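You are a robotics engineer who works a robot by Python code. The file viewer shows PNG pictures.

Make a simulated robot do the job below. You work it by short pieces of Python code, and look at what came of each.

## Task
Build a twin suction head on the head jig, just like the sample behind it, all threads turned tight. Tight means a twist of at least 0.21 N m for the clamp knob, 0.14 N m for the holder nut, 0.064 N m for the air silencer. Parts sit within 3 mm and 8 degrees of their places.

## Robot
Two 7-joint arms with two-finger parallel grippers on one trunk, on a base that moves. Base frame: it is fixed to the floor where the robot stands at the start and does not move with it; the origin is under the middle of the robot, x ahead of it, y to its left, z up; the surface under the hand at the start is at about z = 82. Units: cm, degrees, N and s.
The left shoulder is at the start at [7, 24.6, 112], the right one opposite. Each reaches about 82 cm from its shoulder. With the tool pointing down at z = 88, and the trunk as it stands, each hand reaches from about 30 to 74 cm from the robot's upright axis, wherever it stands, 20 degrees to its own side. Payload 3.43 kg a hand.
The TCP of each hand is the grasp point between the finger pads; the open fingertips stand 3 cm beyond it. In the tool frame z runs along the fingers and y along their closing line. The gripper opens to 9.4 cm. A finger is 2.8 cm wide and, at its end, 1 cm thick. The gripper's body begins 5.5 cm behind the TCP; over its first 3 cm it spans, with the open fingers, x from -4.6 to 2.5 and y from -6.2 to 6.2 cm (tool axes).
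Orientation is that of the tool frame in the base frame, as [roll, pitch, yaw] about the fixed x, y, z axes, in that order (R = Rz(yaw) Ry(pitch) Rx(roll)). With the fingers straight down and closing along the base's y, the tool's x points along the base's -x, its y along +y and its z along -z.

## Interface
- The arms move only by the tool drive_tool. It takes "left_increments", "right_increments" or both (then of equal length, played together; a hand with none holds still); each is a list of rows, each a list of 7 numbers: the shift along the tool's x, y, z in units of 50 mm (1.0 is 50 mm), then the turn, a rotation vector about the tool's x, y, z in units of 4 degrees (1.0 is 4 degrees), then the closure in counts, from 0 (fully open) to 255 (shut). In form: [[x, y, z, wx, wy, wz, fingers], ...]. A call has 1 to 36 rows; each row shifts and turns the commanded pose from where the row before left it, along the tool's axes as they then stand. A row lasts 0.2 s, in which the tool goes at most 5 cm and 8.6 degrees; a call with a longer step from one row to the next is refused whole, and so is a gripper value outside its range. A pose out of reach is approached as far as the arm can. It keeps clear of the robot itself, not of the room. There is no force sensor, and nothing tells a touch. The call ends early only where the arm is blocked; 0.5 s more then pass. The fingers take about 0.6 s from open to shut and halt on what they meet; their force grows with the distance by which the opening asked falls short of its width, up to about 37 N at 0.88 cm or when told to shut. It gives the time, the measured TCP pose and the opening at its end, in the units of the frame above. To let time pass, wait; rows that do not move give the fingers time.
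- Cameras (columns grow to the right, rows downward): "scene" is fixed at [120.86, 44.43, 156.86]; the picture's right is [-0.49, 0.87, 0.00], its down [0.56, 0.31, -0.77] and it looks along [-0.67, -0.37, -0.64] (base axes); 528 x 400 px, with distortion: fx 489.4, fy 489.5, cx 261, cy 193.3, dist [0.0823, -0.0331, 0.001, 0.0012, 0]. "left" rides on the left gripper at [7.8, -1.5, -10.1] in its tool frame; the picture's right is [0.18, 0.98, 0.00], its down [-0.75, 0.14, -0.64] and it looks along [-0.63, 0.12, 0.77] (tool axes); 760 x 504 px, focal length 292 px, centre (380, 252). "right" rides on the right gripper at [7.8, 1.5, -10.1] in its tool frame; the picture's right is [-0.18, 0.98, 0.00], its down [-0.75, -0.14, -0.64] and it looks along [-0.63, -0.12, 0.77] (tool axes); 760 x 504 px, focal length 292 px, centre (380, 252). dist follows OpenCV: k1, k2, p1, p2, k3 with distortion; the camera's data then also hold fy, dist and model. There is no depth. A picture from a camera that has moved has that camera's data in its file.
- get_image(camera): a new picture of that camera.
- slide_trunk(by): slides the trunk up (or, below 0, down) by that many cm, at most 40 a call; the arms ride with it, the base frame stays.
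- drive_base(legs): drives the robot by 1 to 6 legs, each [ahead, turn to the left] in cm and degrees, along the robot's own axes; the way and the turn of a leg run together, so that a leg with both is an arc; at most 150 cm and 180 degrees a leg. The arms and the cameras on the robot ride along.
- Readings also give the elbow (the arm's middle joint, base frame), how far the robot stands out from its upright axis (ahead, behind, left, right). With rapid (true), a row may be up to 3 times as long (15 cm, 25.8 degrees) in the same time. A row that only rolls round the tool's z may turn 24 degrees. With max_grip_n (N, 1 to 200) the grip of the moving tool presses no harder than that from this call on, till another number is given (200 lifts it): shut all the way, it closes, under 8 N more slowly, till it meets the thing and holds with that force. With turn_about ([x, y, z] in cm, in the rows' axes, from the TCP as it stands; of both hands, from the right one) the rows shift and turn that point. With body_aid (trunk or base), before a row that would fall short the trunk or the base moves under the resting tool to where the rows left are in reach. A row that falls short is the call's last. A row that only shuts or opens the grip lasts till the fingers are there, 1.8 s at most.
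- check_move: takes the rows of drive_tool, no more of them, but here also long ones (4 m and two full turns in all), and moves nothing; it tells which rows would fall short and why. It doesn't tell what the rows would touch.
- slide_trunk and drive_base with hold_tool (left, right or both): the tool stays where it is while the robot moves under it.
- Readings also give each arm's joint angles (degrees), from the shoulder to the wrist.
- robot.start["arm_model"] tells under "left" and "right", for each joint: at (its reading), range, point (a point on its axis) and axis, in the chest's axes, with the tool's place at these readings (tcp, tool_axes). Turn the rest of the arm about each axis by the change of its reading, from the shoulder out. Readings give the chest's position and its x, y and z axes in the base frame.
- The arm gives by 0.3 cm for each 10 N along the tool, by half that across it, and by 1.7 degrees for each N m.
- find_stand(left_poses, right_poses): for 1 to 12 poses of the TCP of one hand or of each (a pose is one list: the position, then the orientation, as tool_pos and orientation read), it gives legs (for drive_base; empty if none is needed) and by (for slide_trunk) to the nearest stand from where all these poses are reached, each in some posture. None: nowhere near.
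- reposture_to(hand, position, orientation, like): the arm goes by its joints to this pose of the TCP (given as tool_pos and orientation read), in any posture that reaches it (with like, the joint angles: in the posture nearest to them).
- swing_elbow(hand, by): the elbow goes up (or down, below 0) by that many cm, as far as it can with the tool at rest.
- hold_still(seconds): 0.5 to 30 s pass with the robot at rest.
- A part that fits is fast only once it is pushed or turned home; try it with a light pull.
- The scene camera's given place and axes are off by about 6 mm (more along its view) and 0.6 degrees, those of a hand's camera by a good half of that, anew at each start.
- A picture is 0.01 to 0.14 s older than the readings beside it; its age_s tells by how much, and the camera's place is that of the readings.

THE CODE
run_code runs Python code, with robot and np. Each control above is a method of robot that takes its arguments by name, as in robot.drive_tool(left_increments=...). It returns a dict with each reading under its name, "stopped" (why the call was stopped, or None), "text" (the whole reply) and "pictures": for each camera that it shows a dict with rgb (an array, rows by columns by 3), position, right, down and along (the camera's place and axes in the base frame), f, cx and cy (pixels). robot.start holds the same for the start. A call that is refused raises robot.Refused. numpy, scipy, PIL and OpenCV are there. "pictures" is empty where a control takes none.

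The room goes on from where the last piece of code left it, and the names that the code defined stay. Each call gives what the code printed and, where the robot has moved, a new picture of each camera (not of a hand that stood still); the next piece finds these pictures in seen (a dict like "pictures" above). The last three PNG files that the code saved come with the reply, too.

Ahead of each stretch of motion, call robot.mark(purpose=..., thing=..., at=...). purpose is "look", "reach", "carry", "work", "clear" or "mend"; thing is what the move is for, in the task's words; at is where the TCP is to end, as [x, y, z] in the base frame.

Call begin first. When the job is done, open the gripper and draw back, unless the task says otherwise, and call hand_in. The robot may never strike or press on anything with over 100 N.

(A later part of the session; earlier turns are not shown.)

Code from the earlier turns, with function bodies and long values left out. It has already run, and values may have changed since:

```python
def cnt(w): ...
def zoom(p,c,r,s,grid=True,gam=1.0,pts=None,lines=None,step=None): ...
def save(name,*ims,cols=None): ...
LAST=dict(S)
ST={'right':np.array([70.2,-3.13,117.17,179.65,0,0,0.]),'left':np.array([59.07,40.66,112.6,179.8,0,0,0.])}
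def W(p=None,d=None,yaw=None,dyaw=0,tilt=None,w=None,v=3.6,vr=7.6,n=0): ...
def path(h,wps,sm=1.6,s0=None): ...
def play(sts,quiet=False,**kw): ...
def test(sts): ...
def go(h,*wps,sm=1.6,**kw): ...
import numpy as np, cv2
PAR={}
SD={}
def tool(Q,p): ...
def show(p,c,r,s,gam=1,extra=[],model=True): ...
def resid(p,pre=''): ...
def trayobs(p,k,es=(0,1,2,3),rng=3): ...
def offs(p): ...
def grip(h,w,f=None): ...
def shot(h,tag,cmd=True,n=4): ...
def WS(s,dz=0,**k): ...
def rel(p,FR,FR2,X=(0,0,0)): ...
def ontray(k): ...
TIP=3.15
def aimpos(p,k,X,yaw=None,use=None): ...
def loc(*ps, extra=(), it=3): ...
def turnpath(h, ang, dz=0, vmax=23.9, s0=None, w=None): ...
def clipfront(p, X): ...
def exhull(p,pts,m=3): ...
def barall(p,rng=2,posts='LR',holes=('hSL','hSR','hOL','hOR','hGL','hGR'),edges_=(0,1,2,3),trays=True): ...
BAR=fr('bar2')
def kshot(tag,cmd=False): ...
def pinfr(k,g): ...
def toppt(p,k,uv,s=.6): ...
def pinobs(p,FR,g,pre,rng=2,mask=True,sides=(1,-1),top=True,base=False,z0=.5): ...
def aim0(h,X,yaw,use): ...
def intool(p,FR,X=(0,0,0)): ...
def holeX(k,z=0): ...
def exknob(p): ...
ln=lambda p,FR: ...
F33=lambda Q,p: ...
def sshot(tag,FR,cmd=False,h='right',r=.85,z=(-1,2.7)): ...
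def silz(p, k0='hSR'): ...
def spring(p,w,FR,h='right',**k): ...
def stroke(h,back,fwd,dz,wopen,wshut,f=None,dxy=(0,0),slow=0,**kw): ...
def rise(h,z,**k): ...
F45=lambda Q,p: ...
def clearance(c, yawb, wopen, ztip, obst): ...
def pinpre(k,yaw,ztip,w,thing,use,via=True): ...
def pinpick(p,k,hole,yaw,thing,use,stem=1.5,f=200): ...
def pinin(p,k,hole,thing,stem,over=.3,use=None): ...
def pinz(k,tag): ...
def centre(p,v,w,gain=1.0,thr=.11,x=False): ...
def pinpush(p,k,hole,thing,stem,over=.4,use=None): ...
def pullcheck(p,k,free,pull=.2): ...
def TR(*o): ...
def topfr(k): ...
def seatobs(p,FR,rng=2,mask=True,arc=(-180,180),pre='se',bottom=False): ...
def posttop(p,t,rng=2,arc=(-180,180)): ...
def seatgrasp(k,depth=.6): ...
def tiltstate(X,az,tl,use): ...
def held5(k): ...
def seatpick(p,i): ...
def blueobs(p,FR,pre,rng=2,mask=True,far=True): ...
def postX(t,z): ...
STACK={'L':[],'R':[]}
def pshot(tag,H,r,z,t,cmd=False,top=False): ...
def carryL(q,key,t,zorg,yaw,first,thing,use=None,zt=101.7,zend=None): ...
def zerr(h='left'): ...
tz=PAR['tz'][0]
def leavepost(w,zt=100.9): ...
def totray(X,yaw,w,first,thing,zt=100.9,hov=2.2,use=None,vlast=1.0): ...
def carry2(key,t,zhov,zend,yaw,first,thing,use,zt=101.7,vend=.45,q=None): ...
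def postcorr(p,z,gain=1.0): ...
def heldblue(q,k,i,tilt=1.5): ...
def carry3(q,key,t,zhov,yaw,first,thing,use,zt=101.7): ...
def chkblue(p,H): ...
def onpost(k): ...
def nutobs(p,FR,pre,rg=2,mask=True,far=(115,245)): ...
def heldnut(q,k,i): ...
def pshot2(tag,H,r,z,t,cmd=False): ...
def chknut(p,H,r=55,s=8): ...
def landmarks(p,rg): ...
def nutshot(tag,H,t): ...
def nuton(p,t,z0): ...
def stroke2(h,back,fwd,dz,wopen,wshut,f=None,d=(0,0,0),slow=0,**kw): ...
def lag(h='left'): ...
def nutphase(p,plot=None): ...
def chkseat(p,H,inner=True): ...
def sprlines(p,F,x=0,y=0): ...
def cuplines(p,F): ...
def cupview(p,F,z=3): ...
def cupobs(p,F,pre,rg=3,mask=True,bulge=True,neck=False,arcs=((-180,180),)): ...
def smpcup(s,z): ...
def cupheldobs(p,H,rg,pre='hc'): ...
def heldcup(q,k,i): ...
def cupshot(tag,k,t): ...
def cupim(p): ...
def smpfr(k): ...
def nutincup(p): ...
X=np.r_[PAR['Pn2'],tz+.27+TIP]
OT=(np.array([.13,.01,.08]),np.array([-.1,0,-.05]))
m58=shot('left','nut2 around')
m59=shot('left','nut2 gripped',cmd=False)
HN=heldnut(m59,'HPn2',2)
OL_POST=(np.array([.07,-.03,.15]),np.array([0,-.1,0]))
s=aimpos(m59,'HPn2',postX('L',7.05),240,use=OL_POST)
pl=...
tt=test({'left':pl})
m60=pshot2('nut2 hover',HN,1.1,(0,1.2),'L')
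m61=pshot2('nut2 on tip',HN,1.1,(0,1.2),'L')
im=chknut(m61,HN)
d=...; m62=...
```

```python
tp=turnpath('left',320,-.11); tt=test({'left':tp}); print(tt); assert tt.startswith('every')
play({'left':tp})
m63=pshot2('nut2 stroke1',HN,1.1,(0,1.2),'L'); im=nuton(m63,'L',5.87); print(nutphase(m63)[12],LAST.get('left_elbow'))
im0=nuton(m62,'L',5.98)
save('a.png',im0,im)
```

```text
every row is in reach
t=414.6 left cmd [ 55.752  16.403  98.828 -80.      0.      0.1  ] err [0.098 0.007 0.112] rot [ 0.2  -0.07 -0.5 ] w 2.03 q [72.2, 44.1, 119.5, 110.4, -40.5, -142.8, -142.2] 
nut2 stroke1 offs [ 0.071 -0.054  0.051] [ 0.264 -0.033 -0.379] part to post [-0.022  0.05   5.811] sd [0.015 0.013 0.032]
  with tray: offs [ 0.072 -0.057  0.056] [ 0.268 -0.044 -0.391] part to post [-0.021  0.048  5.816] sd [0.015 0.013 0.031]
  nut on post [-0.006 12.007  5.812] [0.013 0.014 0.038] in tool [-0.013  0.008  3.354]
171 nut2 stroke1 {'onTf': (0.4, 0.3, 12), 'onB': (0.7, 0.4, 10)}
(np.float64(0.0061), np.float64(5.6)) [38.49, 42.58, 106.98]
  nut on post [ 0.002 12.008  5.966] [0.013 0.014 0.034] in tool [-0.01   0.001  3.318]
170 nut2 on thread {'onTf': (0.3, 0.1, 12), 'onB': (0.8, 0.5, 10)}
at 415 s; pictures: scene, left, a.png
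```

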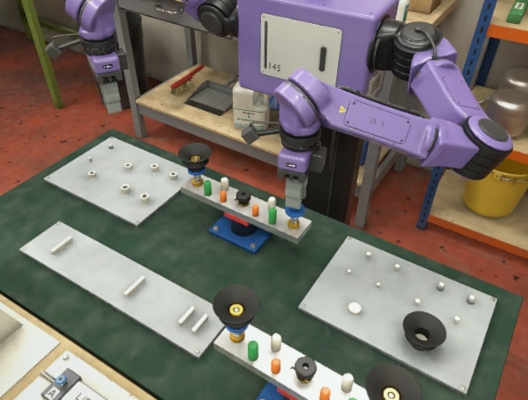

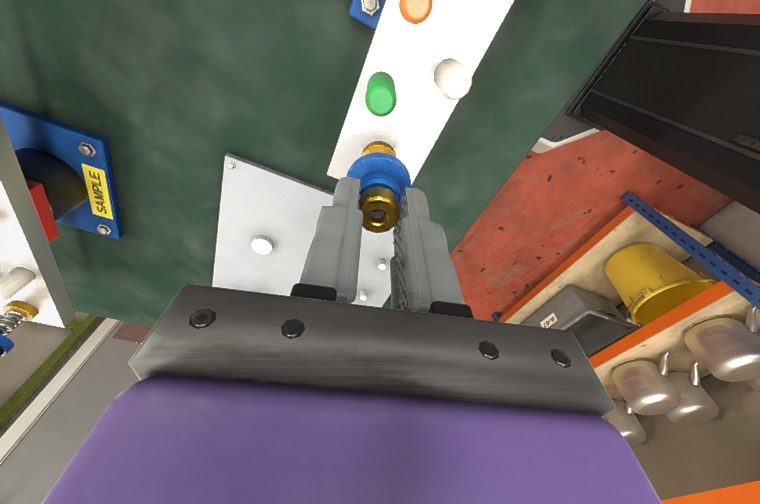

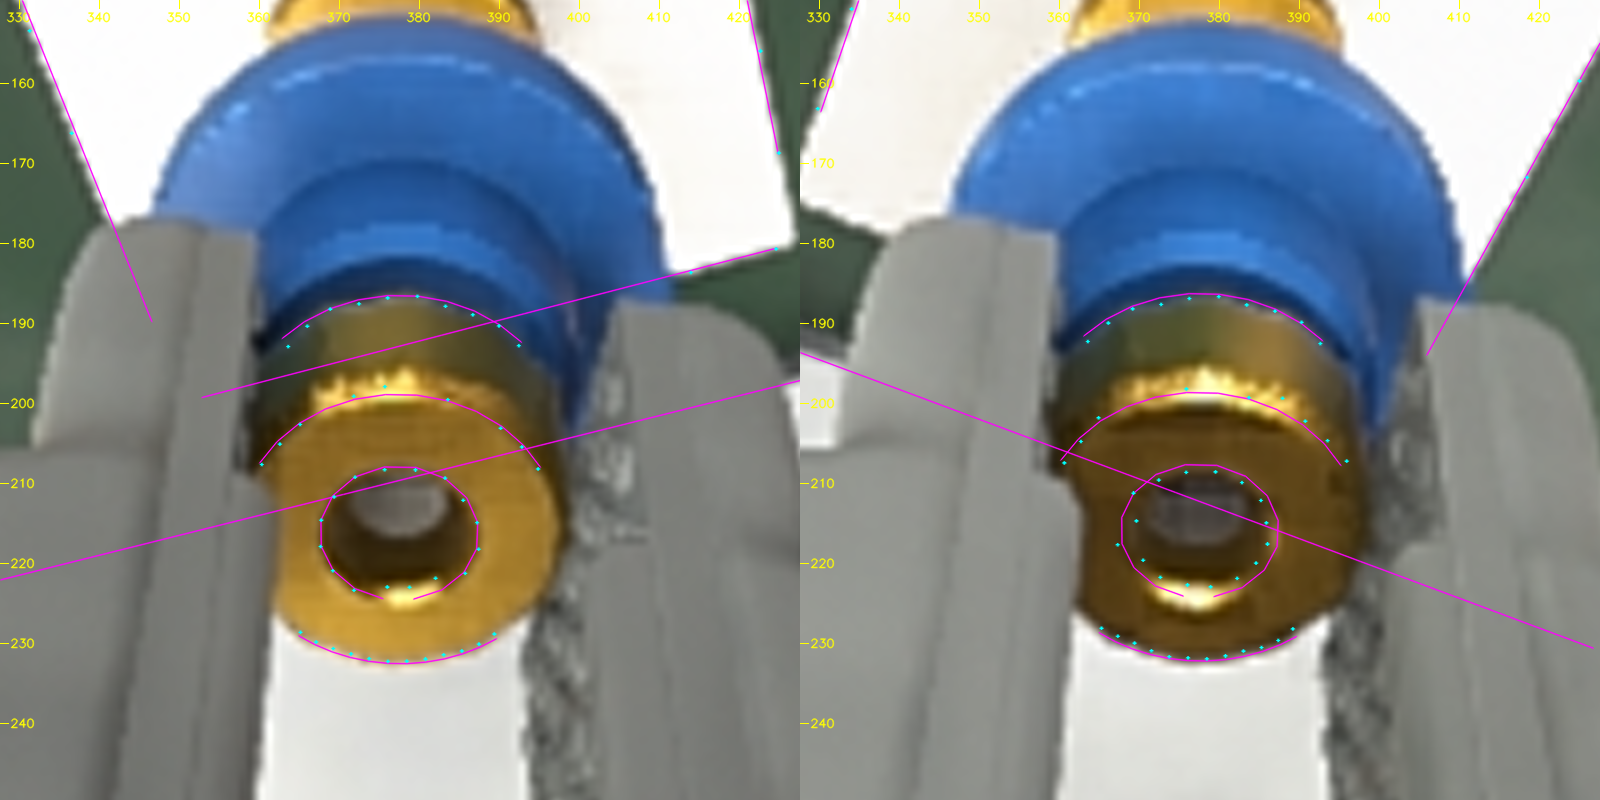

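```python
s0=ST['left'].copy(); tt=test({'left':turnpath('left',-330,0)}); print(tt); assert tt.startswith('every')
stroke2('left',330,330,-.115,2.9,1.15,f=26,d=(0,0,.08))
m64=pshot2('nut2 stroke2',HN,1.1,(0,1.5),'L'); im=nuton(m64,'L',5.74); print(nutphase(m64)[12],lag()); save('a.png',im)
v=intool(m64,onpost('zn%d'%m64['id']))
if np.abs(v[:2]).max()<.16 and v[2]>3.25 and lag()<-.1:
    stroke2('left',330,330,-.115,2.9,1.15,f=26,d=(0,0,0))
    m65=pshot2('nut2 stroke3',HN,1.1,(0,1.5),'L'); im2=nuton(m65,'L',5.64); print(nutphase(m65)[12],lag()); save('a.png',im,im2)
```

```text
every row is in reach
t=422.3 left cmd [ 55.752  16.403  98.793 -80.      0.      0.1  ] err [ 0.068 -0.123  0.127] rot [ 0.21 -0.16 -0.  ] w 2.04 q [73.5, 44.3, 118.8, 110.5, -40.1, -142.2, -141.9] 
nut2 stroke2 offs [ 0.077 -0.158  0.092] [ 0.207 -0.139  0.057] part to post [-0.005 -0.057  5.817] sd [0.015 0.012 0.032]
  with tray: offs [ 0.077 -0.16   0.1  ] [ 0.211 -0.163  0.028] part to post [-0.003 -0.058  5.826] sd [0.014 0.012 0.03 ]
  nut on post [-0.003 12.002  5.693] [0.013 0.014 0.037] in tool [-0.109 -0.001  3.476]
172 nut2 stroke2 {'onTf': (0.1, 0.2, 12), 'onB': (0.2, 0.6, 10)}
(np.float64(0.0088), np.float64(6.6)) -0.0003615679204721168
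at 422 s; pictures: scene, a.png
```

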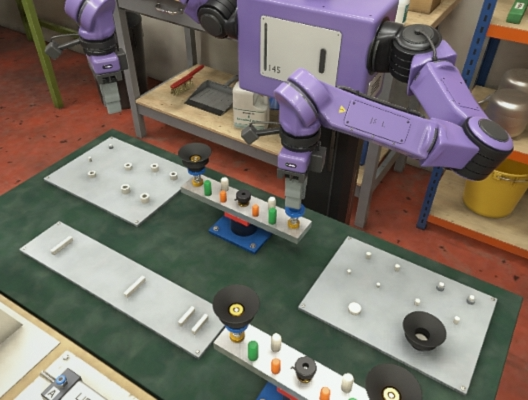

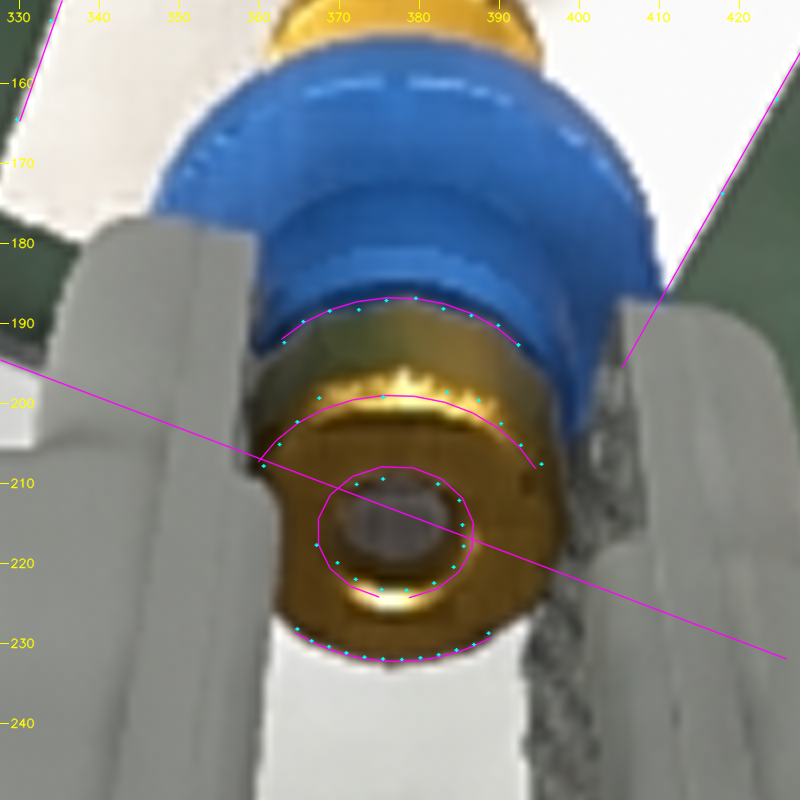

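```python
stroke2('left',330,330,-.115,2.9,1.15,f=26,d=(0,.04,-.05))
m65=pshot2('nut2 stroke3',HN,1.1,(0,1.5),'L'); im2=nuton(m65,'L',5.6); print(nutphase(m65)[12],lag()); save('a.png',im,im2)
```

```text
t=430.2 left cmd [ 55.751  16.443  98.628 -80.      0.      0.1  ] err [ 0.019 -0.173  0.152] rot [ 0.12 -0.18 -0.1 ] w 2.11 q [73.4, 44.5, 118.7, 110.7, -40.6, -141.5, -142.6] 
nut2 stroke3 offs [ 0.066 -0.177  0.13 ] [-0.    -0.229 -0.085] part to post [-0.011 -0.048  5.69 ] sd [0.015 0.013 0.032]
  with tray: offs [ 0.067 -0.18   0.141] [ 0.008 -0.259 -0.126] part to post [-0.008 -0.05   5.701] sd [0.015 0.013 0.03 ]
  nut on post [-0.002 12.002  5.599] [0.013 0.014 0.037] in tool [-0.102 -0.006  3.444]
173 nut2 stroke3 {'onTf': (0.1, 0.2, 12), 'onB': (0.1, 0.4, 10)}
(np.float64(0.0113), np.float64(7.5)) -0.10018824346821022
at 430 s; pictures: scene, a.png
```

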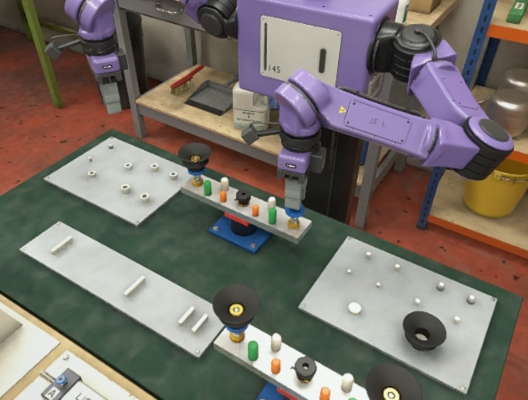

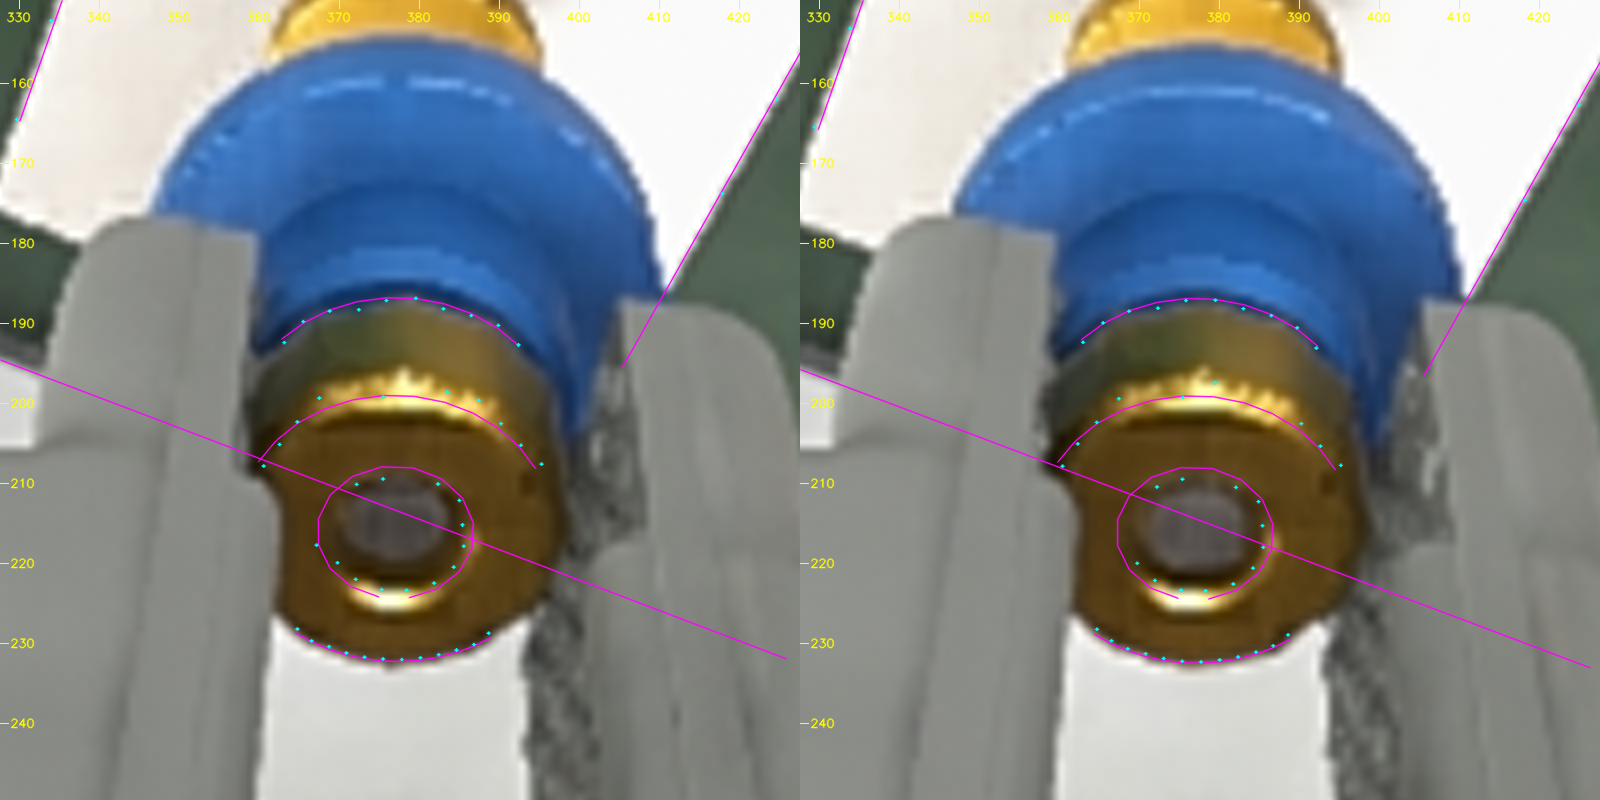

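```python
stroke2('left',330,195,-.065,2.9,1.15,f=30,d=(0,.02,0))
ph0=7.0; hist=[]
for i in range(4):
    p=pshot2('nut2 last %d'%i,HN,1.1,(0,1.5),'L'); im=nuton(p,'L',5.58); a,ph=nutphase(p)[12]; dp=(ph-ph0+15)%30-15
    hist.append(p); print('   phase',a,ph,'change',dp,'lag',lag(),offs(p)[1][2])
    if abs(dp)>4.5 or lag()>.35 or i==3: break
    play({'left':turnpath('left',45,-.012)})
save('a.png',*[zoom(q,(378,210),28,8) for q in [m65]+hist])
```

```text
t=437.2 left cmd [55.751 16.463 98.563 55.     0.     0.1  ] err [ 0.079 -0.093  0.177] rot [ 0.08 -0.16 -0.3 ] w 2.05 q [95.7, 49.0, 92.7, 110.6, -44.8, -117.1, -23.8] 
nut2 last 0 offs [0.134 0.002 0.2  ] [ 0.079 -0.167 -0.148] part to post [0.046 0.065 5.695] sd [0.017 0.014 0.029]
  with tray: offs [0.131 0.002 0.172] [ 0.069 -0.209 -0.16 ] part to post [0.045 0.065 5.667] sd [0.017 0.014 0.024]
  nut on post [-0.003 12.005  5.571] [0.013 0.014 0.037] in tool [-0.124 -0.002  3.435]
174 nut2 last 0 {'onTf': (-0.1, 0.2, 12), 'onB': (-0.3, 0.5, 10)}
   phase 0.0075 8.1 change 1.1000000000000014 lag -0.300071244842045 -0.15738824155231793
t=438.4 left cmd [55.751 16.463 98.551 10.     0.     0.1  ] err [ 0.109 -0.143  0.169] rot [ 0.02 -0.2  -0.2 ] w 2.05 q [88.8, 48.4, 101.0, 110.6, -44.1, -123.9, -64.5] 
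nut2 last 1 offs [ 0.162 -0.093  0.165] [ 0.042 -0.187 -0.184] part to post [ 0.051 -0.004  5.648] sd [0.014 0.01  0.015]
  with tray: offs [ 0.159 -0.092  0.148] [ 0.023 -0.269 -0.25 ] part to post [ 0.053 -0.003  5.631] sd [0.014 0.01  0.014]
  nut on post [-0.    12.001  5.578] [0.014 0.013 0.031] in tool [-0.101 -0.007  3.393]
175 nut2 last 1 {'onTf': (-0.0, 0.2, 12), 'onB': (-0.2, 0.5, 10)}
   phase 0.0075 9.8 change 2.8000000000000007 lag -0.20001495213019305 -0.25009191134853814
t=439.6 left cmd [ 55.751  16.463  98.539 -35.      0.      0.1  ] err [ 0.089 -0.183  0.131] rot [-0.03 -0.32 -0.1 ] w 2.05 q [80.7, 47.1, 109.8, 110.7, -43.7, -131.2, -104.7] 
nut2 last 2 offs [ 0.128 -0.164  0.156] [-0.05  -0.262 -0.065] part to post [ 0.025 -0.043  5.627] sd [0.014 0.013 0.014]
  with tray: offs [ 0.123 -0.147  0.145] [-0.135 -0.298 -0.058] part to post [ 0.021 -0.031  5.615] sd [0.013 0.011 0.012]
  nut on post [-0.001 12.001  5.567] [0.014 0.013 0.031] in tool [-0.086 -0.005  3.388]
176 nut2 last 2 {'onTf': (0.1, 0.2, 12), 'onB': (-0.0, 0.2, 10)}
   phase 0.0075 8.0 change 1.0 lag -0.09979657888093528 -0.05859024247079956
t=440.8 left cmd [ 55.751  16.463  98.527 -80.      0.      0.1  ] err [ 0.079 -0.143  0.123] rot [-0.18 -0.23  0.2 ] w 2.05 q [72.7, 44.5, 119.0, 110.7, -41.4, -141.1, -142.8] 
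nut2 last 3 offs [ 0.082 -0.239  0.127] [-0.108 -0.237  0.159] part to post [ 0.009 -0.095  5.586] sd [0.015 0.013 0.032]
  with tray: offs [ 0.084 -0.241  0.139] [-0.099 -0.27   0.115] part to post [ 0.012 -0.097  5.598] sd [0.014 0.012 0.03 ]
  nut on post [-0.002 12.004  5.497] [0.013 0.014 0.037] in tool [-0.154  0.002  3.445]
177 nut2 last 3 {'onTf': (0.2, 0.2, 12), 'onB': (0.3, 0.2, 10)}
   phase 0.0071 14.8 change 7.800000000000001 lag 0.2003308208026282 0.1167043203051825
at 441 s; pictures: scene
```

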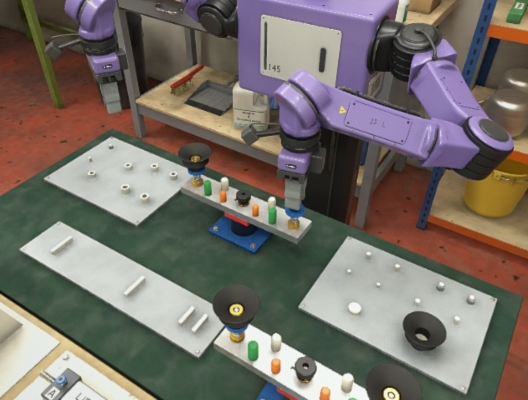

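```python
m66=hist[-1]
e=np.tile(ST['left'],(3,1)); e[:,3]-=12*np.array([.4,.8,1]); play({'left':e})
m67=pshot2('nut2 final',HN,1.1,(0,1.5),'L'); im=nuton(m67,'L',5.55); print(lag(),nutphase(m67)[12])
save('a.png',*[zoom(p,(378,210),28,10) for p in(hist[-2],m66,m67)])
```

```text
t=441.9 left cmd [ 55.751  16.463  98.527 -92.      0.      0.1  ] err [ 0.059 -0.093  0.123] rot [-0.2  -0.19  0.2 ] w 2.06 q [71.0, 43.9, 120.9, 110.7, -40.5, -143.5, -153.2] 
nut2 final offs [ 0.049 -0.192  0.137] [-0.173 -0.188  0.281] part to post [-0.02  -0.051  5.596] sd [0.011 0.011 0.03 ]
  with tray: offs [ 0.049 -0.194  0.148] [-0.162 -0.21   0.261] part to post [-0.019 -0.052  5.607] sd [0.011 0.011 0.027]
  nut on post [-0.004 12.003  5.513] [0.013 0.014 0.037] in tool [-0.106 -0.004  3.436]
178 nut2 final {'onTf': (0.2, 0.1, 12), 'onB': (0.3, 0.2, 10)}
0.20035160606979976 (np.float64(0.0065), np.float64(-0.8))
at 442 s; pictures: scene, left, a.png
```

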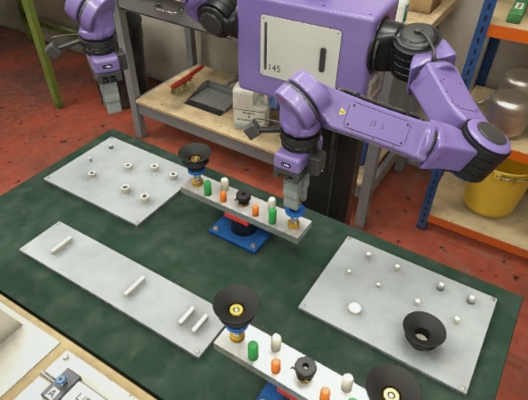

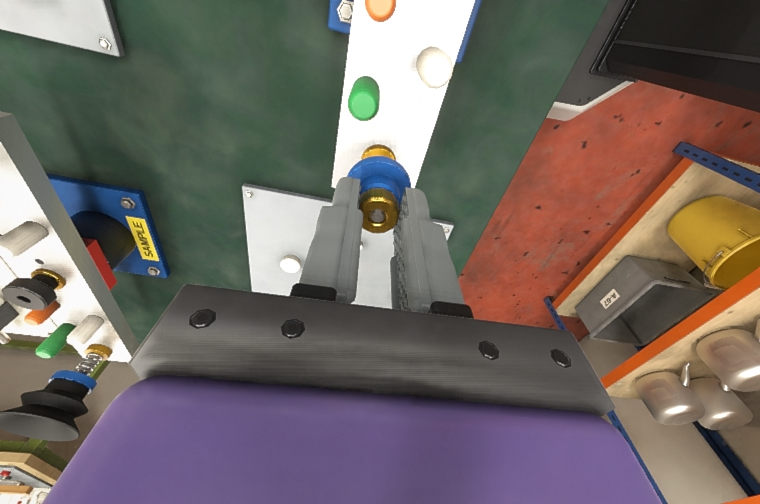

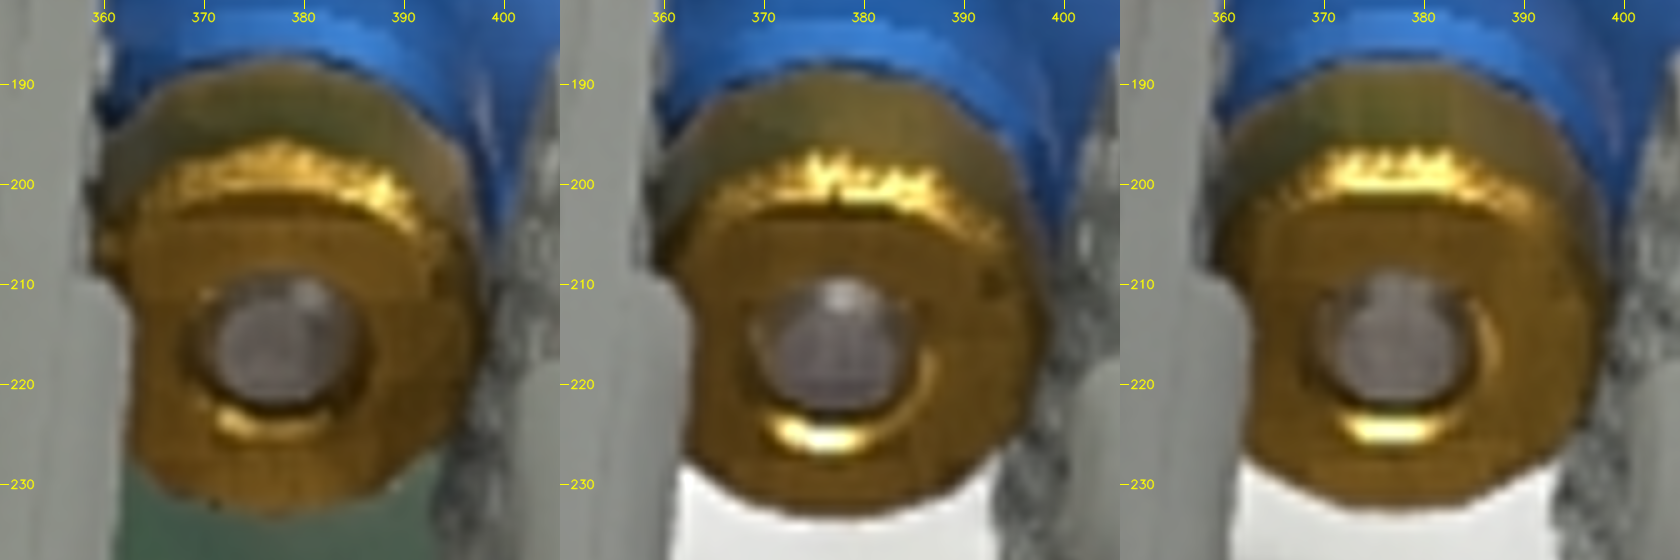

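```python
robot.mark(purpose='clear',thing='holder nut',at=[55.75,16.5,101.4])
grip('left',3.2,f=200)
m68=pshot2('nut2 released',HN,1.1,(0,1.5),'L'); im=nuton(m68,'L',5.55)
sb=offs(m67)[1][2]-offs(m68)[1][2]; print('spring-back',sb,'->',sb/1.7,'N m',nutphase(m68)[12])
save('a.png',im)
```

```text
t=442.4 left cmd [ 55.751  16.463  98.527 -92.      0.      0.1  ] err [ 0.079 -0.093  0.103] rot [-0.1 -0.1 -0.4] w 3.18 q [71.0, 43.8, 120.9, 110.7, -40.4, -143.6, -153.6] 
nut2 released offs [ 0.082 -0.168  0.128] [-0.179 -0.103 -0.299] part to post [ 0.007 -0.026  5.587] sd [0.011 0.012 0.027]
  with tray: offs [ 0.083 -0.173  0.139] [-0.154 -0.117 -0.318] part to post [ 0.009 -0.029  5.598] sd [0.011 0.012 0.026]
  nut on post [ 0.001 12.004  5.545] [0.013 0.014 0.036] in tool [-0.086  0.018  3.395]
179 nut2 released {'onTf': (0.1, 0.2, 12), 'onB': (0.2, 0.2, 10)}
spring-back 0.5757247322424743 -> 0.3386616072014555 N m (np.float64(0.0062), np.float64(-0.7))
at 442 s; pictures: scene, left, a.png
```

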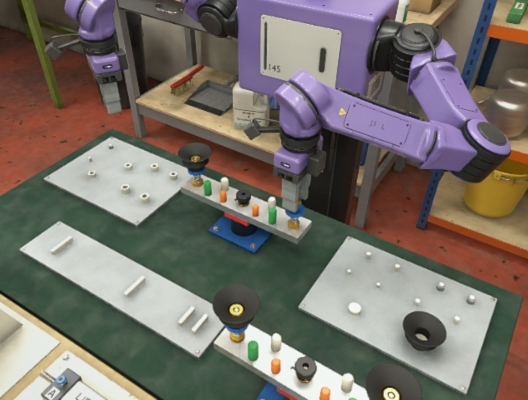

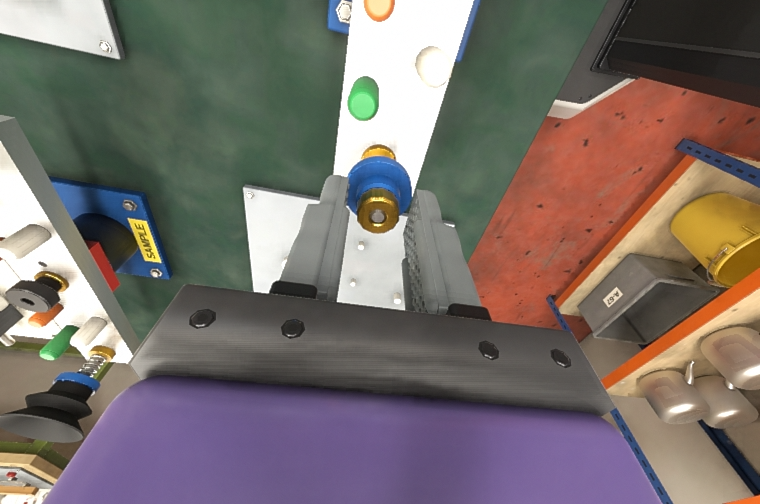

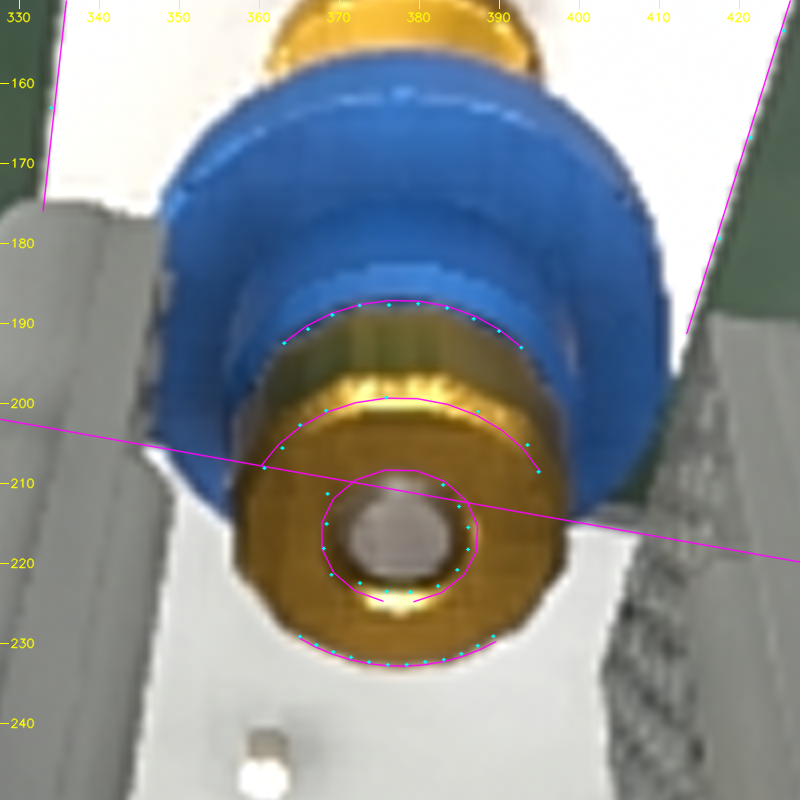

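```python
STACK['L']=[(1.25,0,.8),(.8,.8,3.6),(1.85,3.45,4.25),(1.22,4.2,5.6),(1.1,5.6,6.8)]
X=np.r_[PAR['Pc2'],tz+4.0+1.9]; OT=(np.array([.15,-.02,.12]),np.array([-.1,0,0]))
s=aim0('left',X,55,OT); c=ST['left']
pl=path('left',[rise('left',101.3,v=2.0),W(p=[58.3,24.5,101.3],yaw=-35,tilt=s[4:6],w=8.3),WS(s,4.3),WS(s,1.8,v=2.5),WS(s,v=1.0)])
tt=test({'left':pl}); print(len(pl),tt); assert tt.startswith('every')
robot.mark(purpose='reach',thing='suction cup',at=list(s[:3])); play({'left':pl})
m69=shot('left','cup2 around')
for rg in(4,2):
    trayobs(m69,'trayL',rng=rg); cupheldobs(m69,ontray('Pc2'),rg,'c2'); loc(m69,extra=['Pc2'] if rg==2 else [])
print(offs(m69),intool(m69,ontray('Pc2')),SD['p%d'%m69['id']],LAST.get('left_elbow')); resid(m69)
save('a.png',show(m69,(378,215),110,4,gam=.7))
```

```text
26 every row is in reach
t=448.2 left cmd [64.376 44.995 88.41  55.     0.1   -0.   ] err [ 0.124 -0.365  0.1  ] rot [-0.18  0.06 -0.3 ] w 8.29 q [73.4, 64.4, 105.3, 78.1, -62.6, -107.7, -77.8] 
(array([ 0.214, -0.217,  0.128]), array([-0.2  , -0.03 , -0.197])) [ 0.131 -0.173  5.908] [0.007 0.009 0.012 0.064 0.051 0.045] [31.3, 49.45, 108.91]
180 cup2 around {'camread': (-0.2, 0.6, 6), 'cmd': (-0.7, 1.6, 6), 'trayL0': (-0.2, 0.1, 7), 'trayL1': (-0.1, 0.2, 17), 'trayL2': (0.2, 0.1, 8), 'c2R0': (0.5, 0.4, 16), 'c2R1': (0.3, 0.2, 16), 'c2I': (0.2, 0.3, 18)}
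at 448 s; pictures: scene, left, a.png
```

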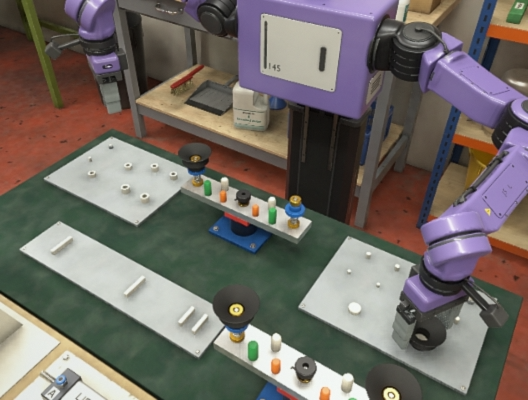

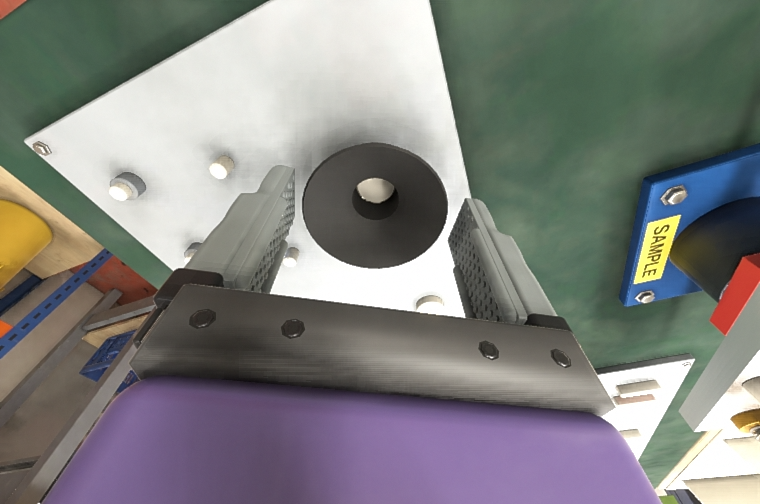

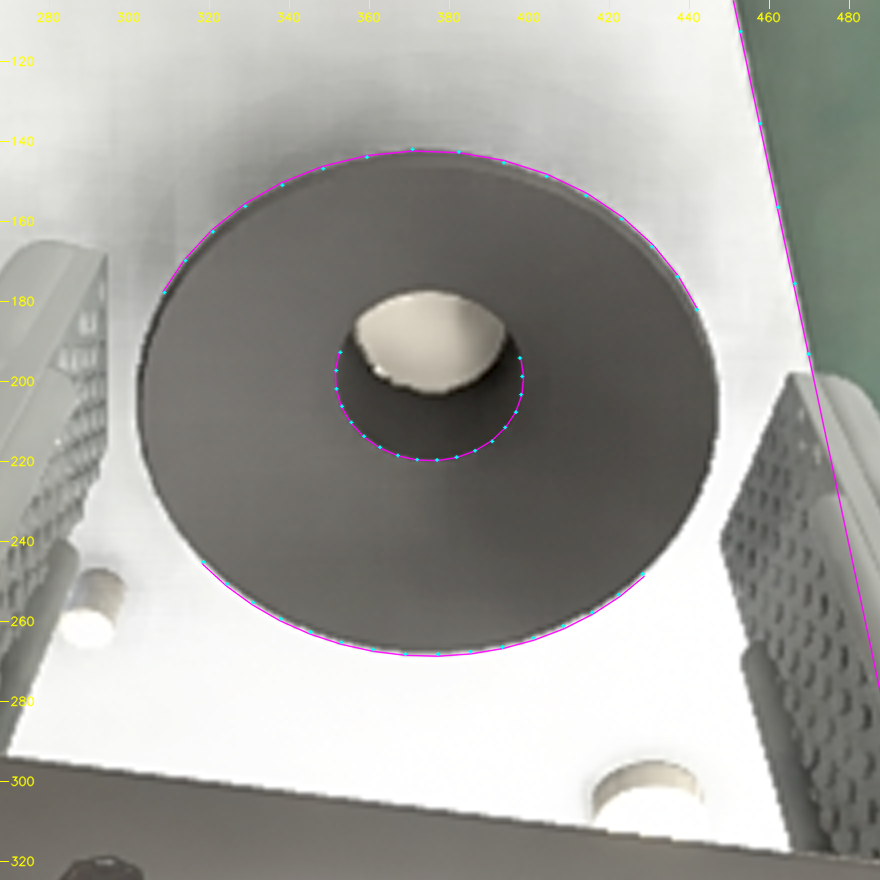

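```python
v=intool(m69,ontray('Pc2')); d=tool(PAR,m69)[1]@np.array([v[0]*.6,v[1]*.9,0]); d[2]=0
s1=ST['left'].copy(); s1[:3]+=d; s1[6]=cnt(7.6); s2=s1.copy(); s2[6]=cnt(7.3); s3=s1.copy(); s3[6]=cnt(6.15)
play({'left':np.array([s1,s2,s3])})
m70=shot('left','cup2 gripped',cmd=False)
for rg in(4,2): trayobs(m70,'trayL',rng=rg); loc(m70)
HC=heldcup(m70,'HPc2',2)
save('a.png',show(m70,(378,210),90,5,gam=.7))
```

```text
t=448.9 left cmd [64.293 45.149 88.41  55.     0.1   -0.   ] err [ 0.027 -0.219  0.22 ] rot [-0.18  0.06 -0.3 ] w 6.81 q [73.3, 64.7, 105.3, 78.1, -62.6, -107.6, -78.1] 
(array([ 0.198, -0.174,  0.112]), array([-0.191, -0.091, -0.235])) [0.022 0.016 5.892]
HPc2 [ 0.006 -0.01   5.921  0.224  0.024] +- [0.032 0.016 0.03  0.311 0.316]
181 cup2 gripped {'hcR0': (0.2, 0.6, 16), 'hcR1': (0.0, 0.1, 16), 'hcI': (0.1, 0.5, 18)}
at 449 s; pictures: scene, left, a.png
```

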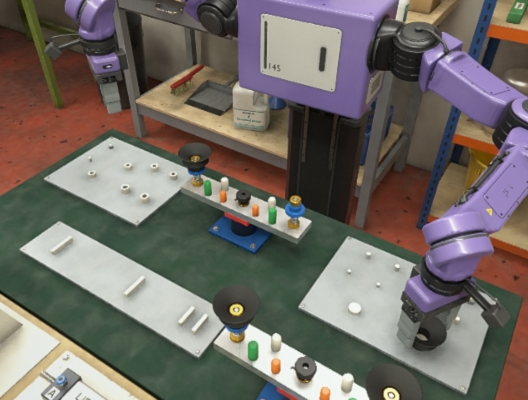

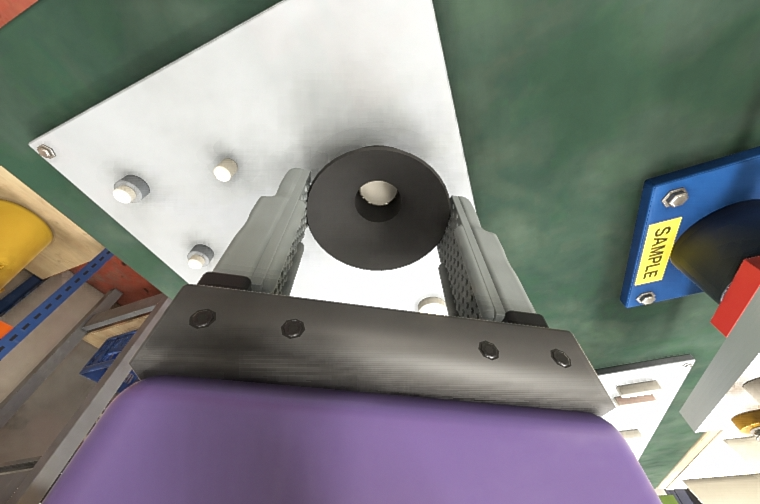

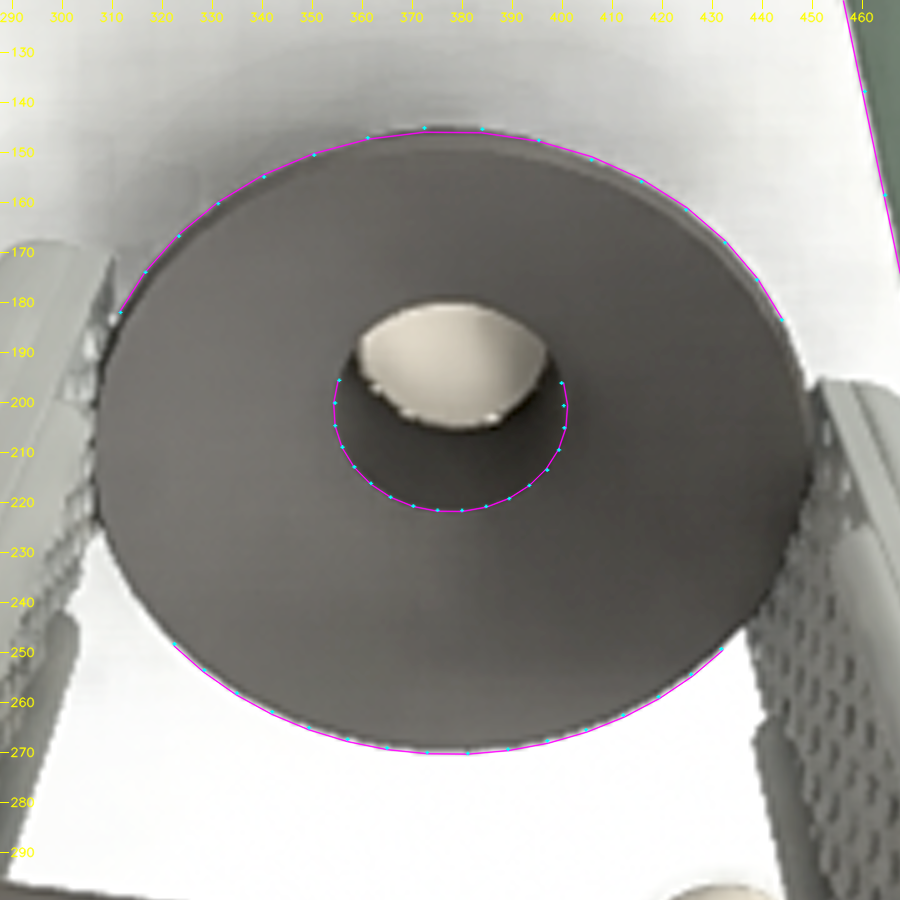

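```python
OL_POST=(np.array([.1,-.1,.16]),np.array([.05,-.15,-.1]))
carry3(m70,'HPc2','L',7.15,40,[W(d=[0,0,1.9],v=.8),W(d=[0,0,3.5],v=2.6)],'suction cup',OL_POST,zt=103.9)
m71=cupshot('cup2 hover','HPc2','L'); resid(m71)
save('a.png',show(m71,(378,150),(300,150),2.5,gam=.7))
```

```text
17 every row is in reach
t=452.7 left cmd [ 55.723  16.449 102.639  40.1    -0.05    0.15 ] err [-0.033 -0.329  0.291] rot [-0.1  -0.28 -0.3 ] w 6.8 q [94.8, 47.6, 100.4, 108.8, -36.9, -127.5, -32.1] 
cup2 hover offs [ 0.105 -0.214  0.233] [-0.05  -0.403 -0.252] part to post [ 0.038 -0.122  7.223] sd [0.022 0.017 0.032]
  with tray: offs [ 0.103 -0.211  0.221] [-0.062 -0.422 -0.266] part to post [ 0.038 -0.121  7.211] sd [0.022 0.017 0.026]
  cup in hand [ 0.004 -0.003  5.927  0.159  0.028] to post [ 0.041 -0.127  7.206] lean [-0.248 -0.051] w 6.8
182 cup2 hover {'hcR0': (0.1, 1.0, 16), 'hcR1': (0.0, 0.2, 16), 'hcI': (-0.1, 0.2, 18)}
182 cup2 hover {'camread': (0.1, 0.4, 6), 'barE1': (-0.3, 0.2, 8), 'barE2': (-0.1, 0.2, 7), 'jigE1': (0.3, 0.1, 3), 'jigE2': (0.3, 0.3, 14), 'trayB0': (0.2, 0.4, 22), 'trayB2': (0.2, 0.2, 10), 'trayR1': (0.0, 0.1, 6), 'trayL0': (-0.1, 0.0, 7), 'trayL3': (-0.3, 0.2, 14), 'hcR0': (0.1, 1.0, 16), 'hcR1': (0.0, 0.2, 16), 'hcI': (-0.1, 0.2, 18)}
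at 453 s; pictures: scene, left, a.png
```

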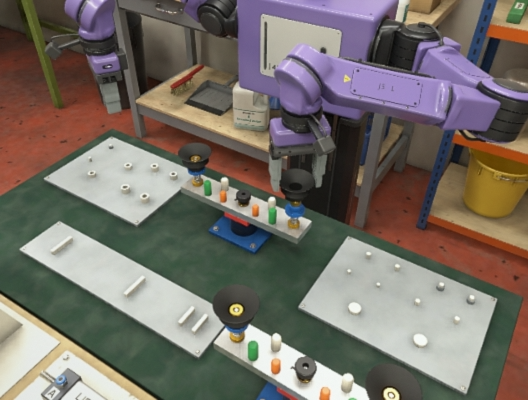

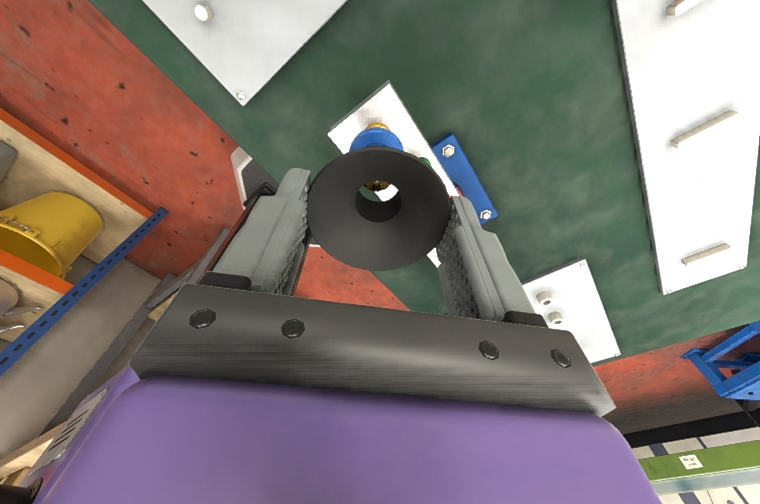

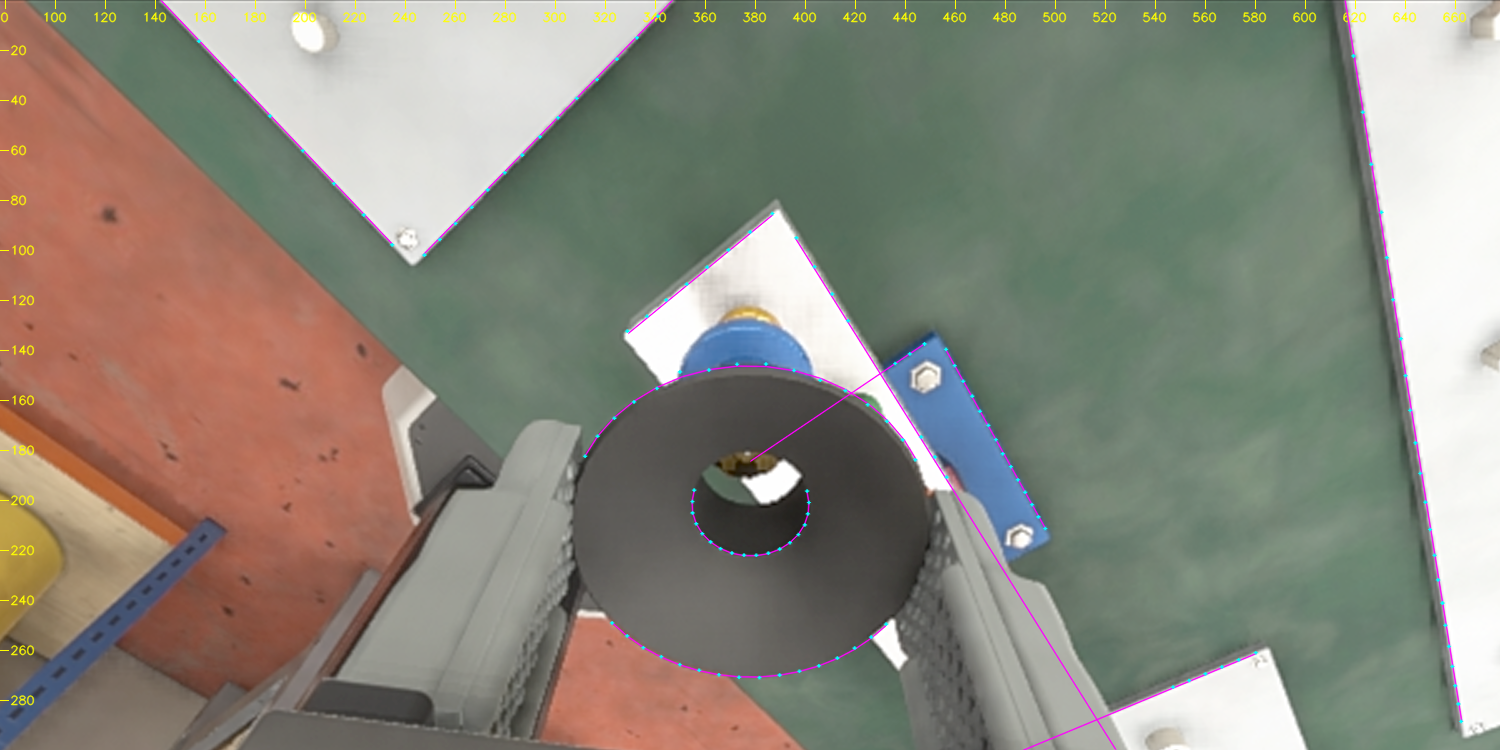

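```python
d=postcorr(m71,5.55,.8); print(d)
go('left',W(d=[d[0],d[1],-.25],n=1.2),W(d=[0,0,d[2]+.25],v=.4),sm=1.0)
m72=cupshot('cup2 at boss','HPc2','L')
save('a.png',cupim(m72))
```

```text
[-0.027  0.104 -1.656]
t=454.3 left cmd [ 55.696  16.553 100.983  40.1    -0.05    0.15 ] err [ 0.104 -0.123  0.077] rot [-0.1  -0.28 -0.2 ] w 6.8 q [92.6, 48.4, 100.2, 109.9, -40.1, -125.4, -33.5] 
cup2 at boss offs [ 0.127 -0.1    0.199] [-0.042 -0.284 -0.181] part to post [0.01  0.095 5.533] sd [0.023 0.017 0.031]
  with tray: offs [ 0.124 -0.095  0.177] [-0.069 -0.325 -0.213] part to post [0.011 0.097 5.51 ] sd [0.023 0.017 0.025]
  cup in hand [ 0.014 -0.008  5.921  0.272  0.223] to post [0.018 0.101 5.511] lean [-0.216 -0.254] w 6.8
183 cup2 at boss {'hcR0': (0.0, 0.5, 16), 'hcR1': (0.0, 0.3, 14), 'hcI': (-0.0, 0.2, 18)}
at 454 s; pictures: scene, left, a.png
```

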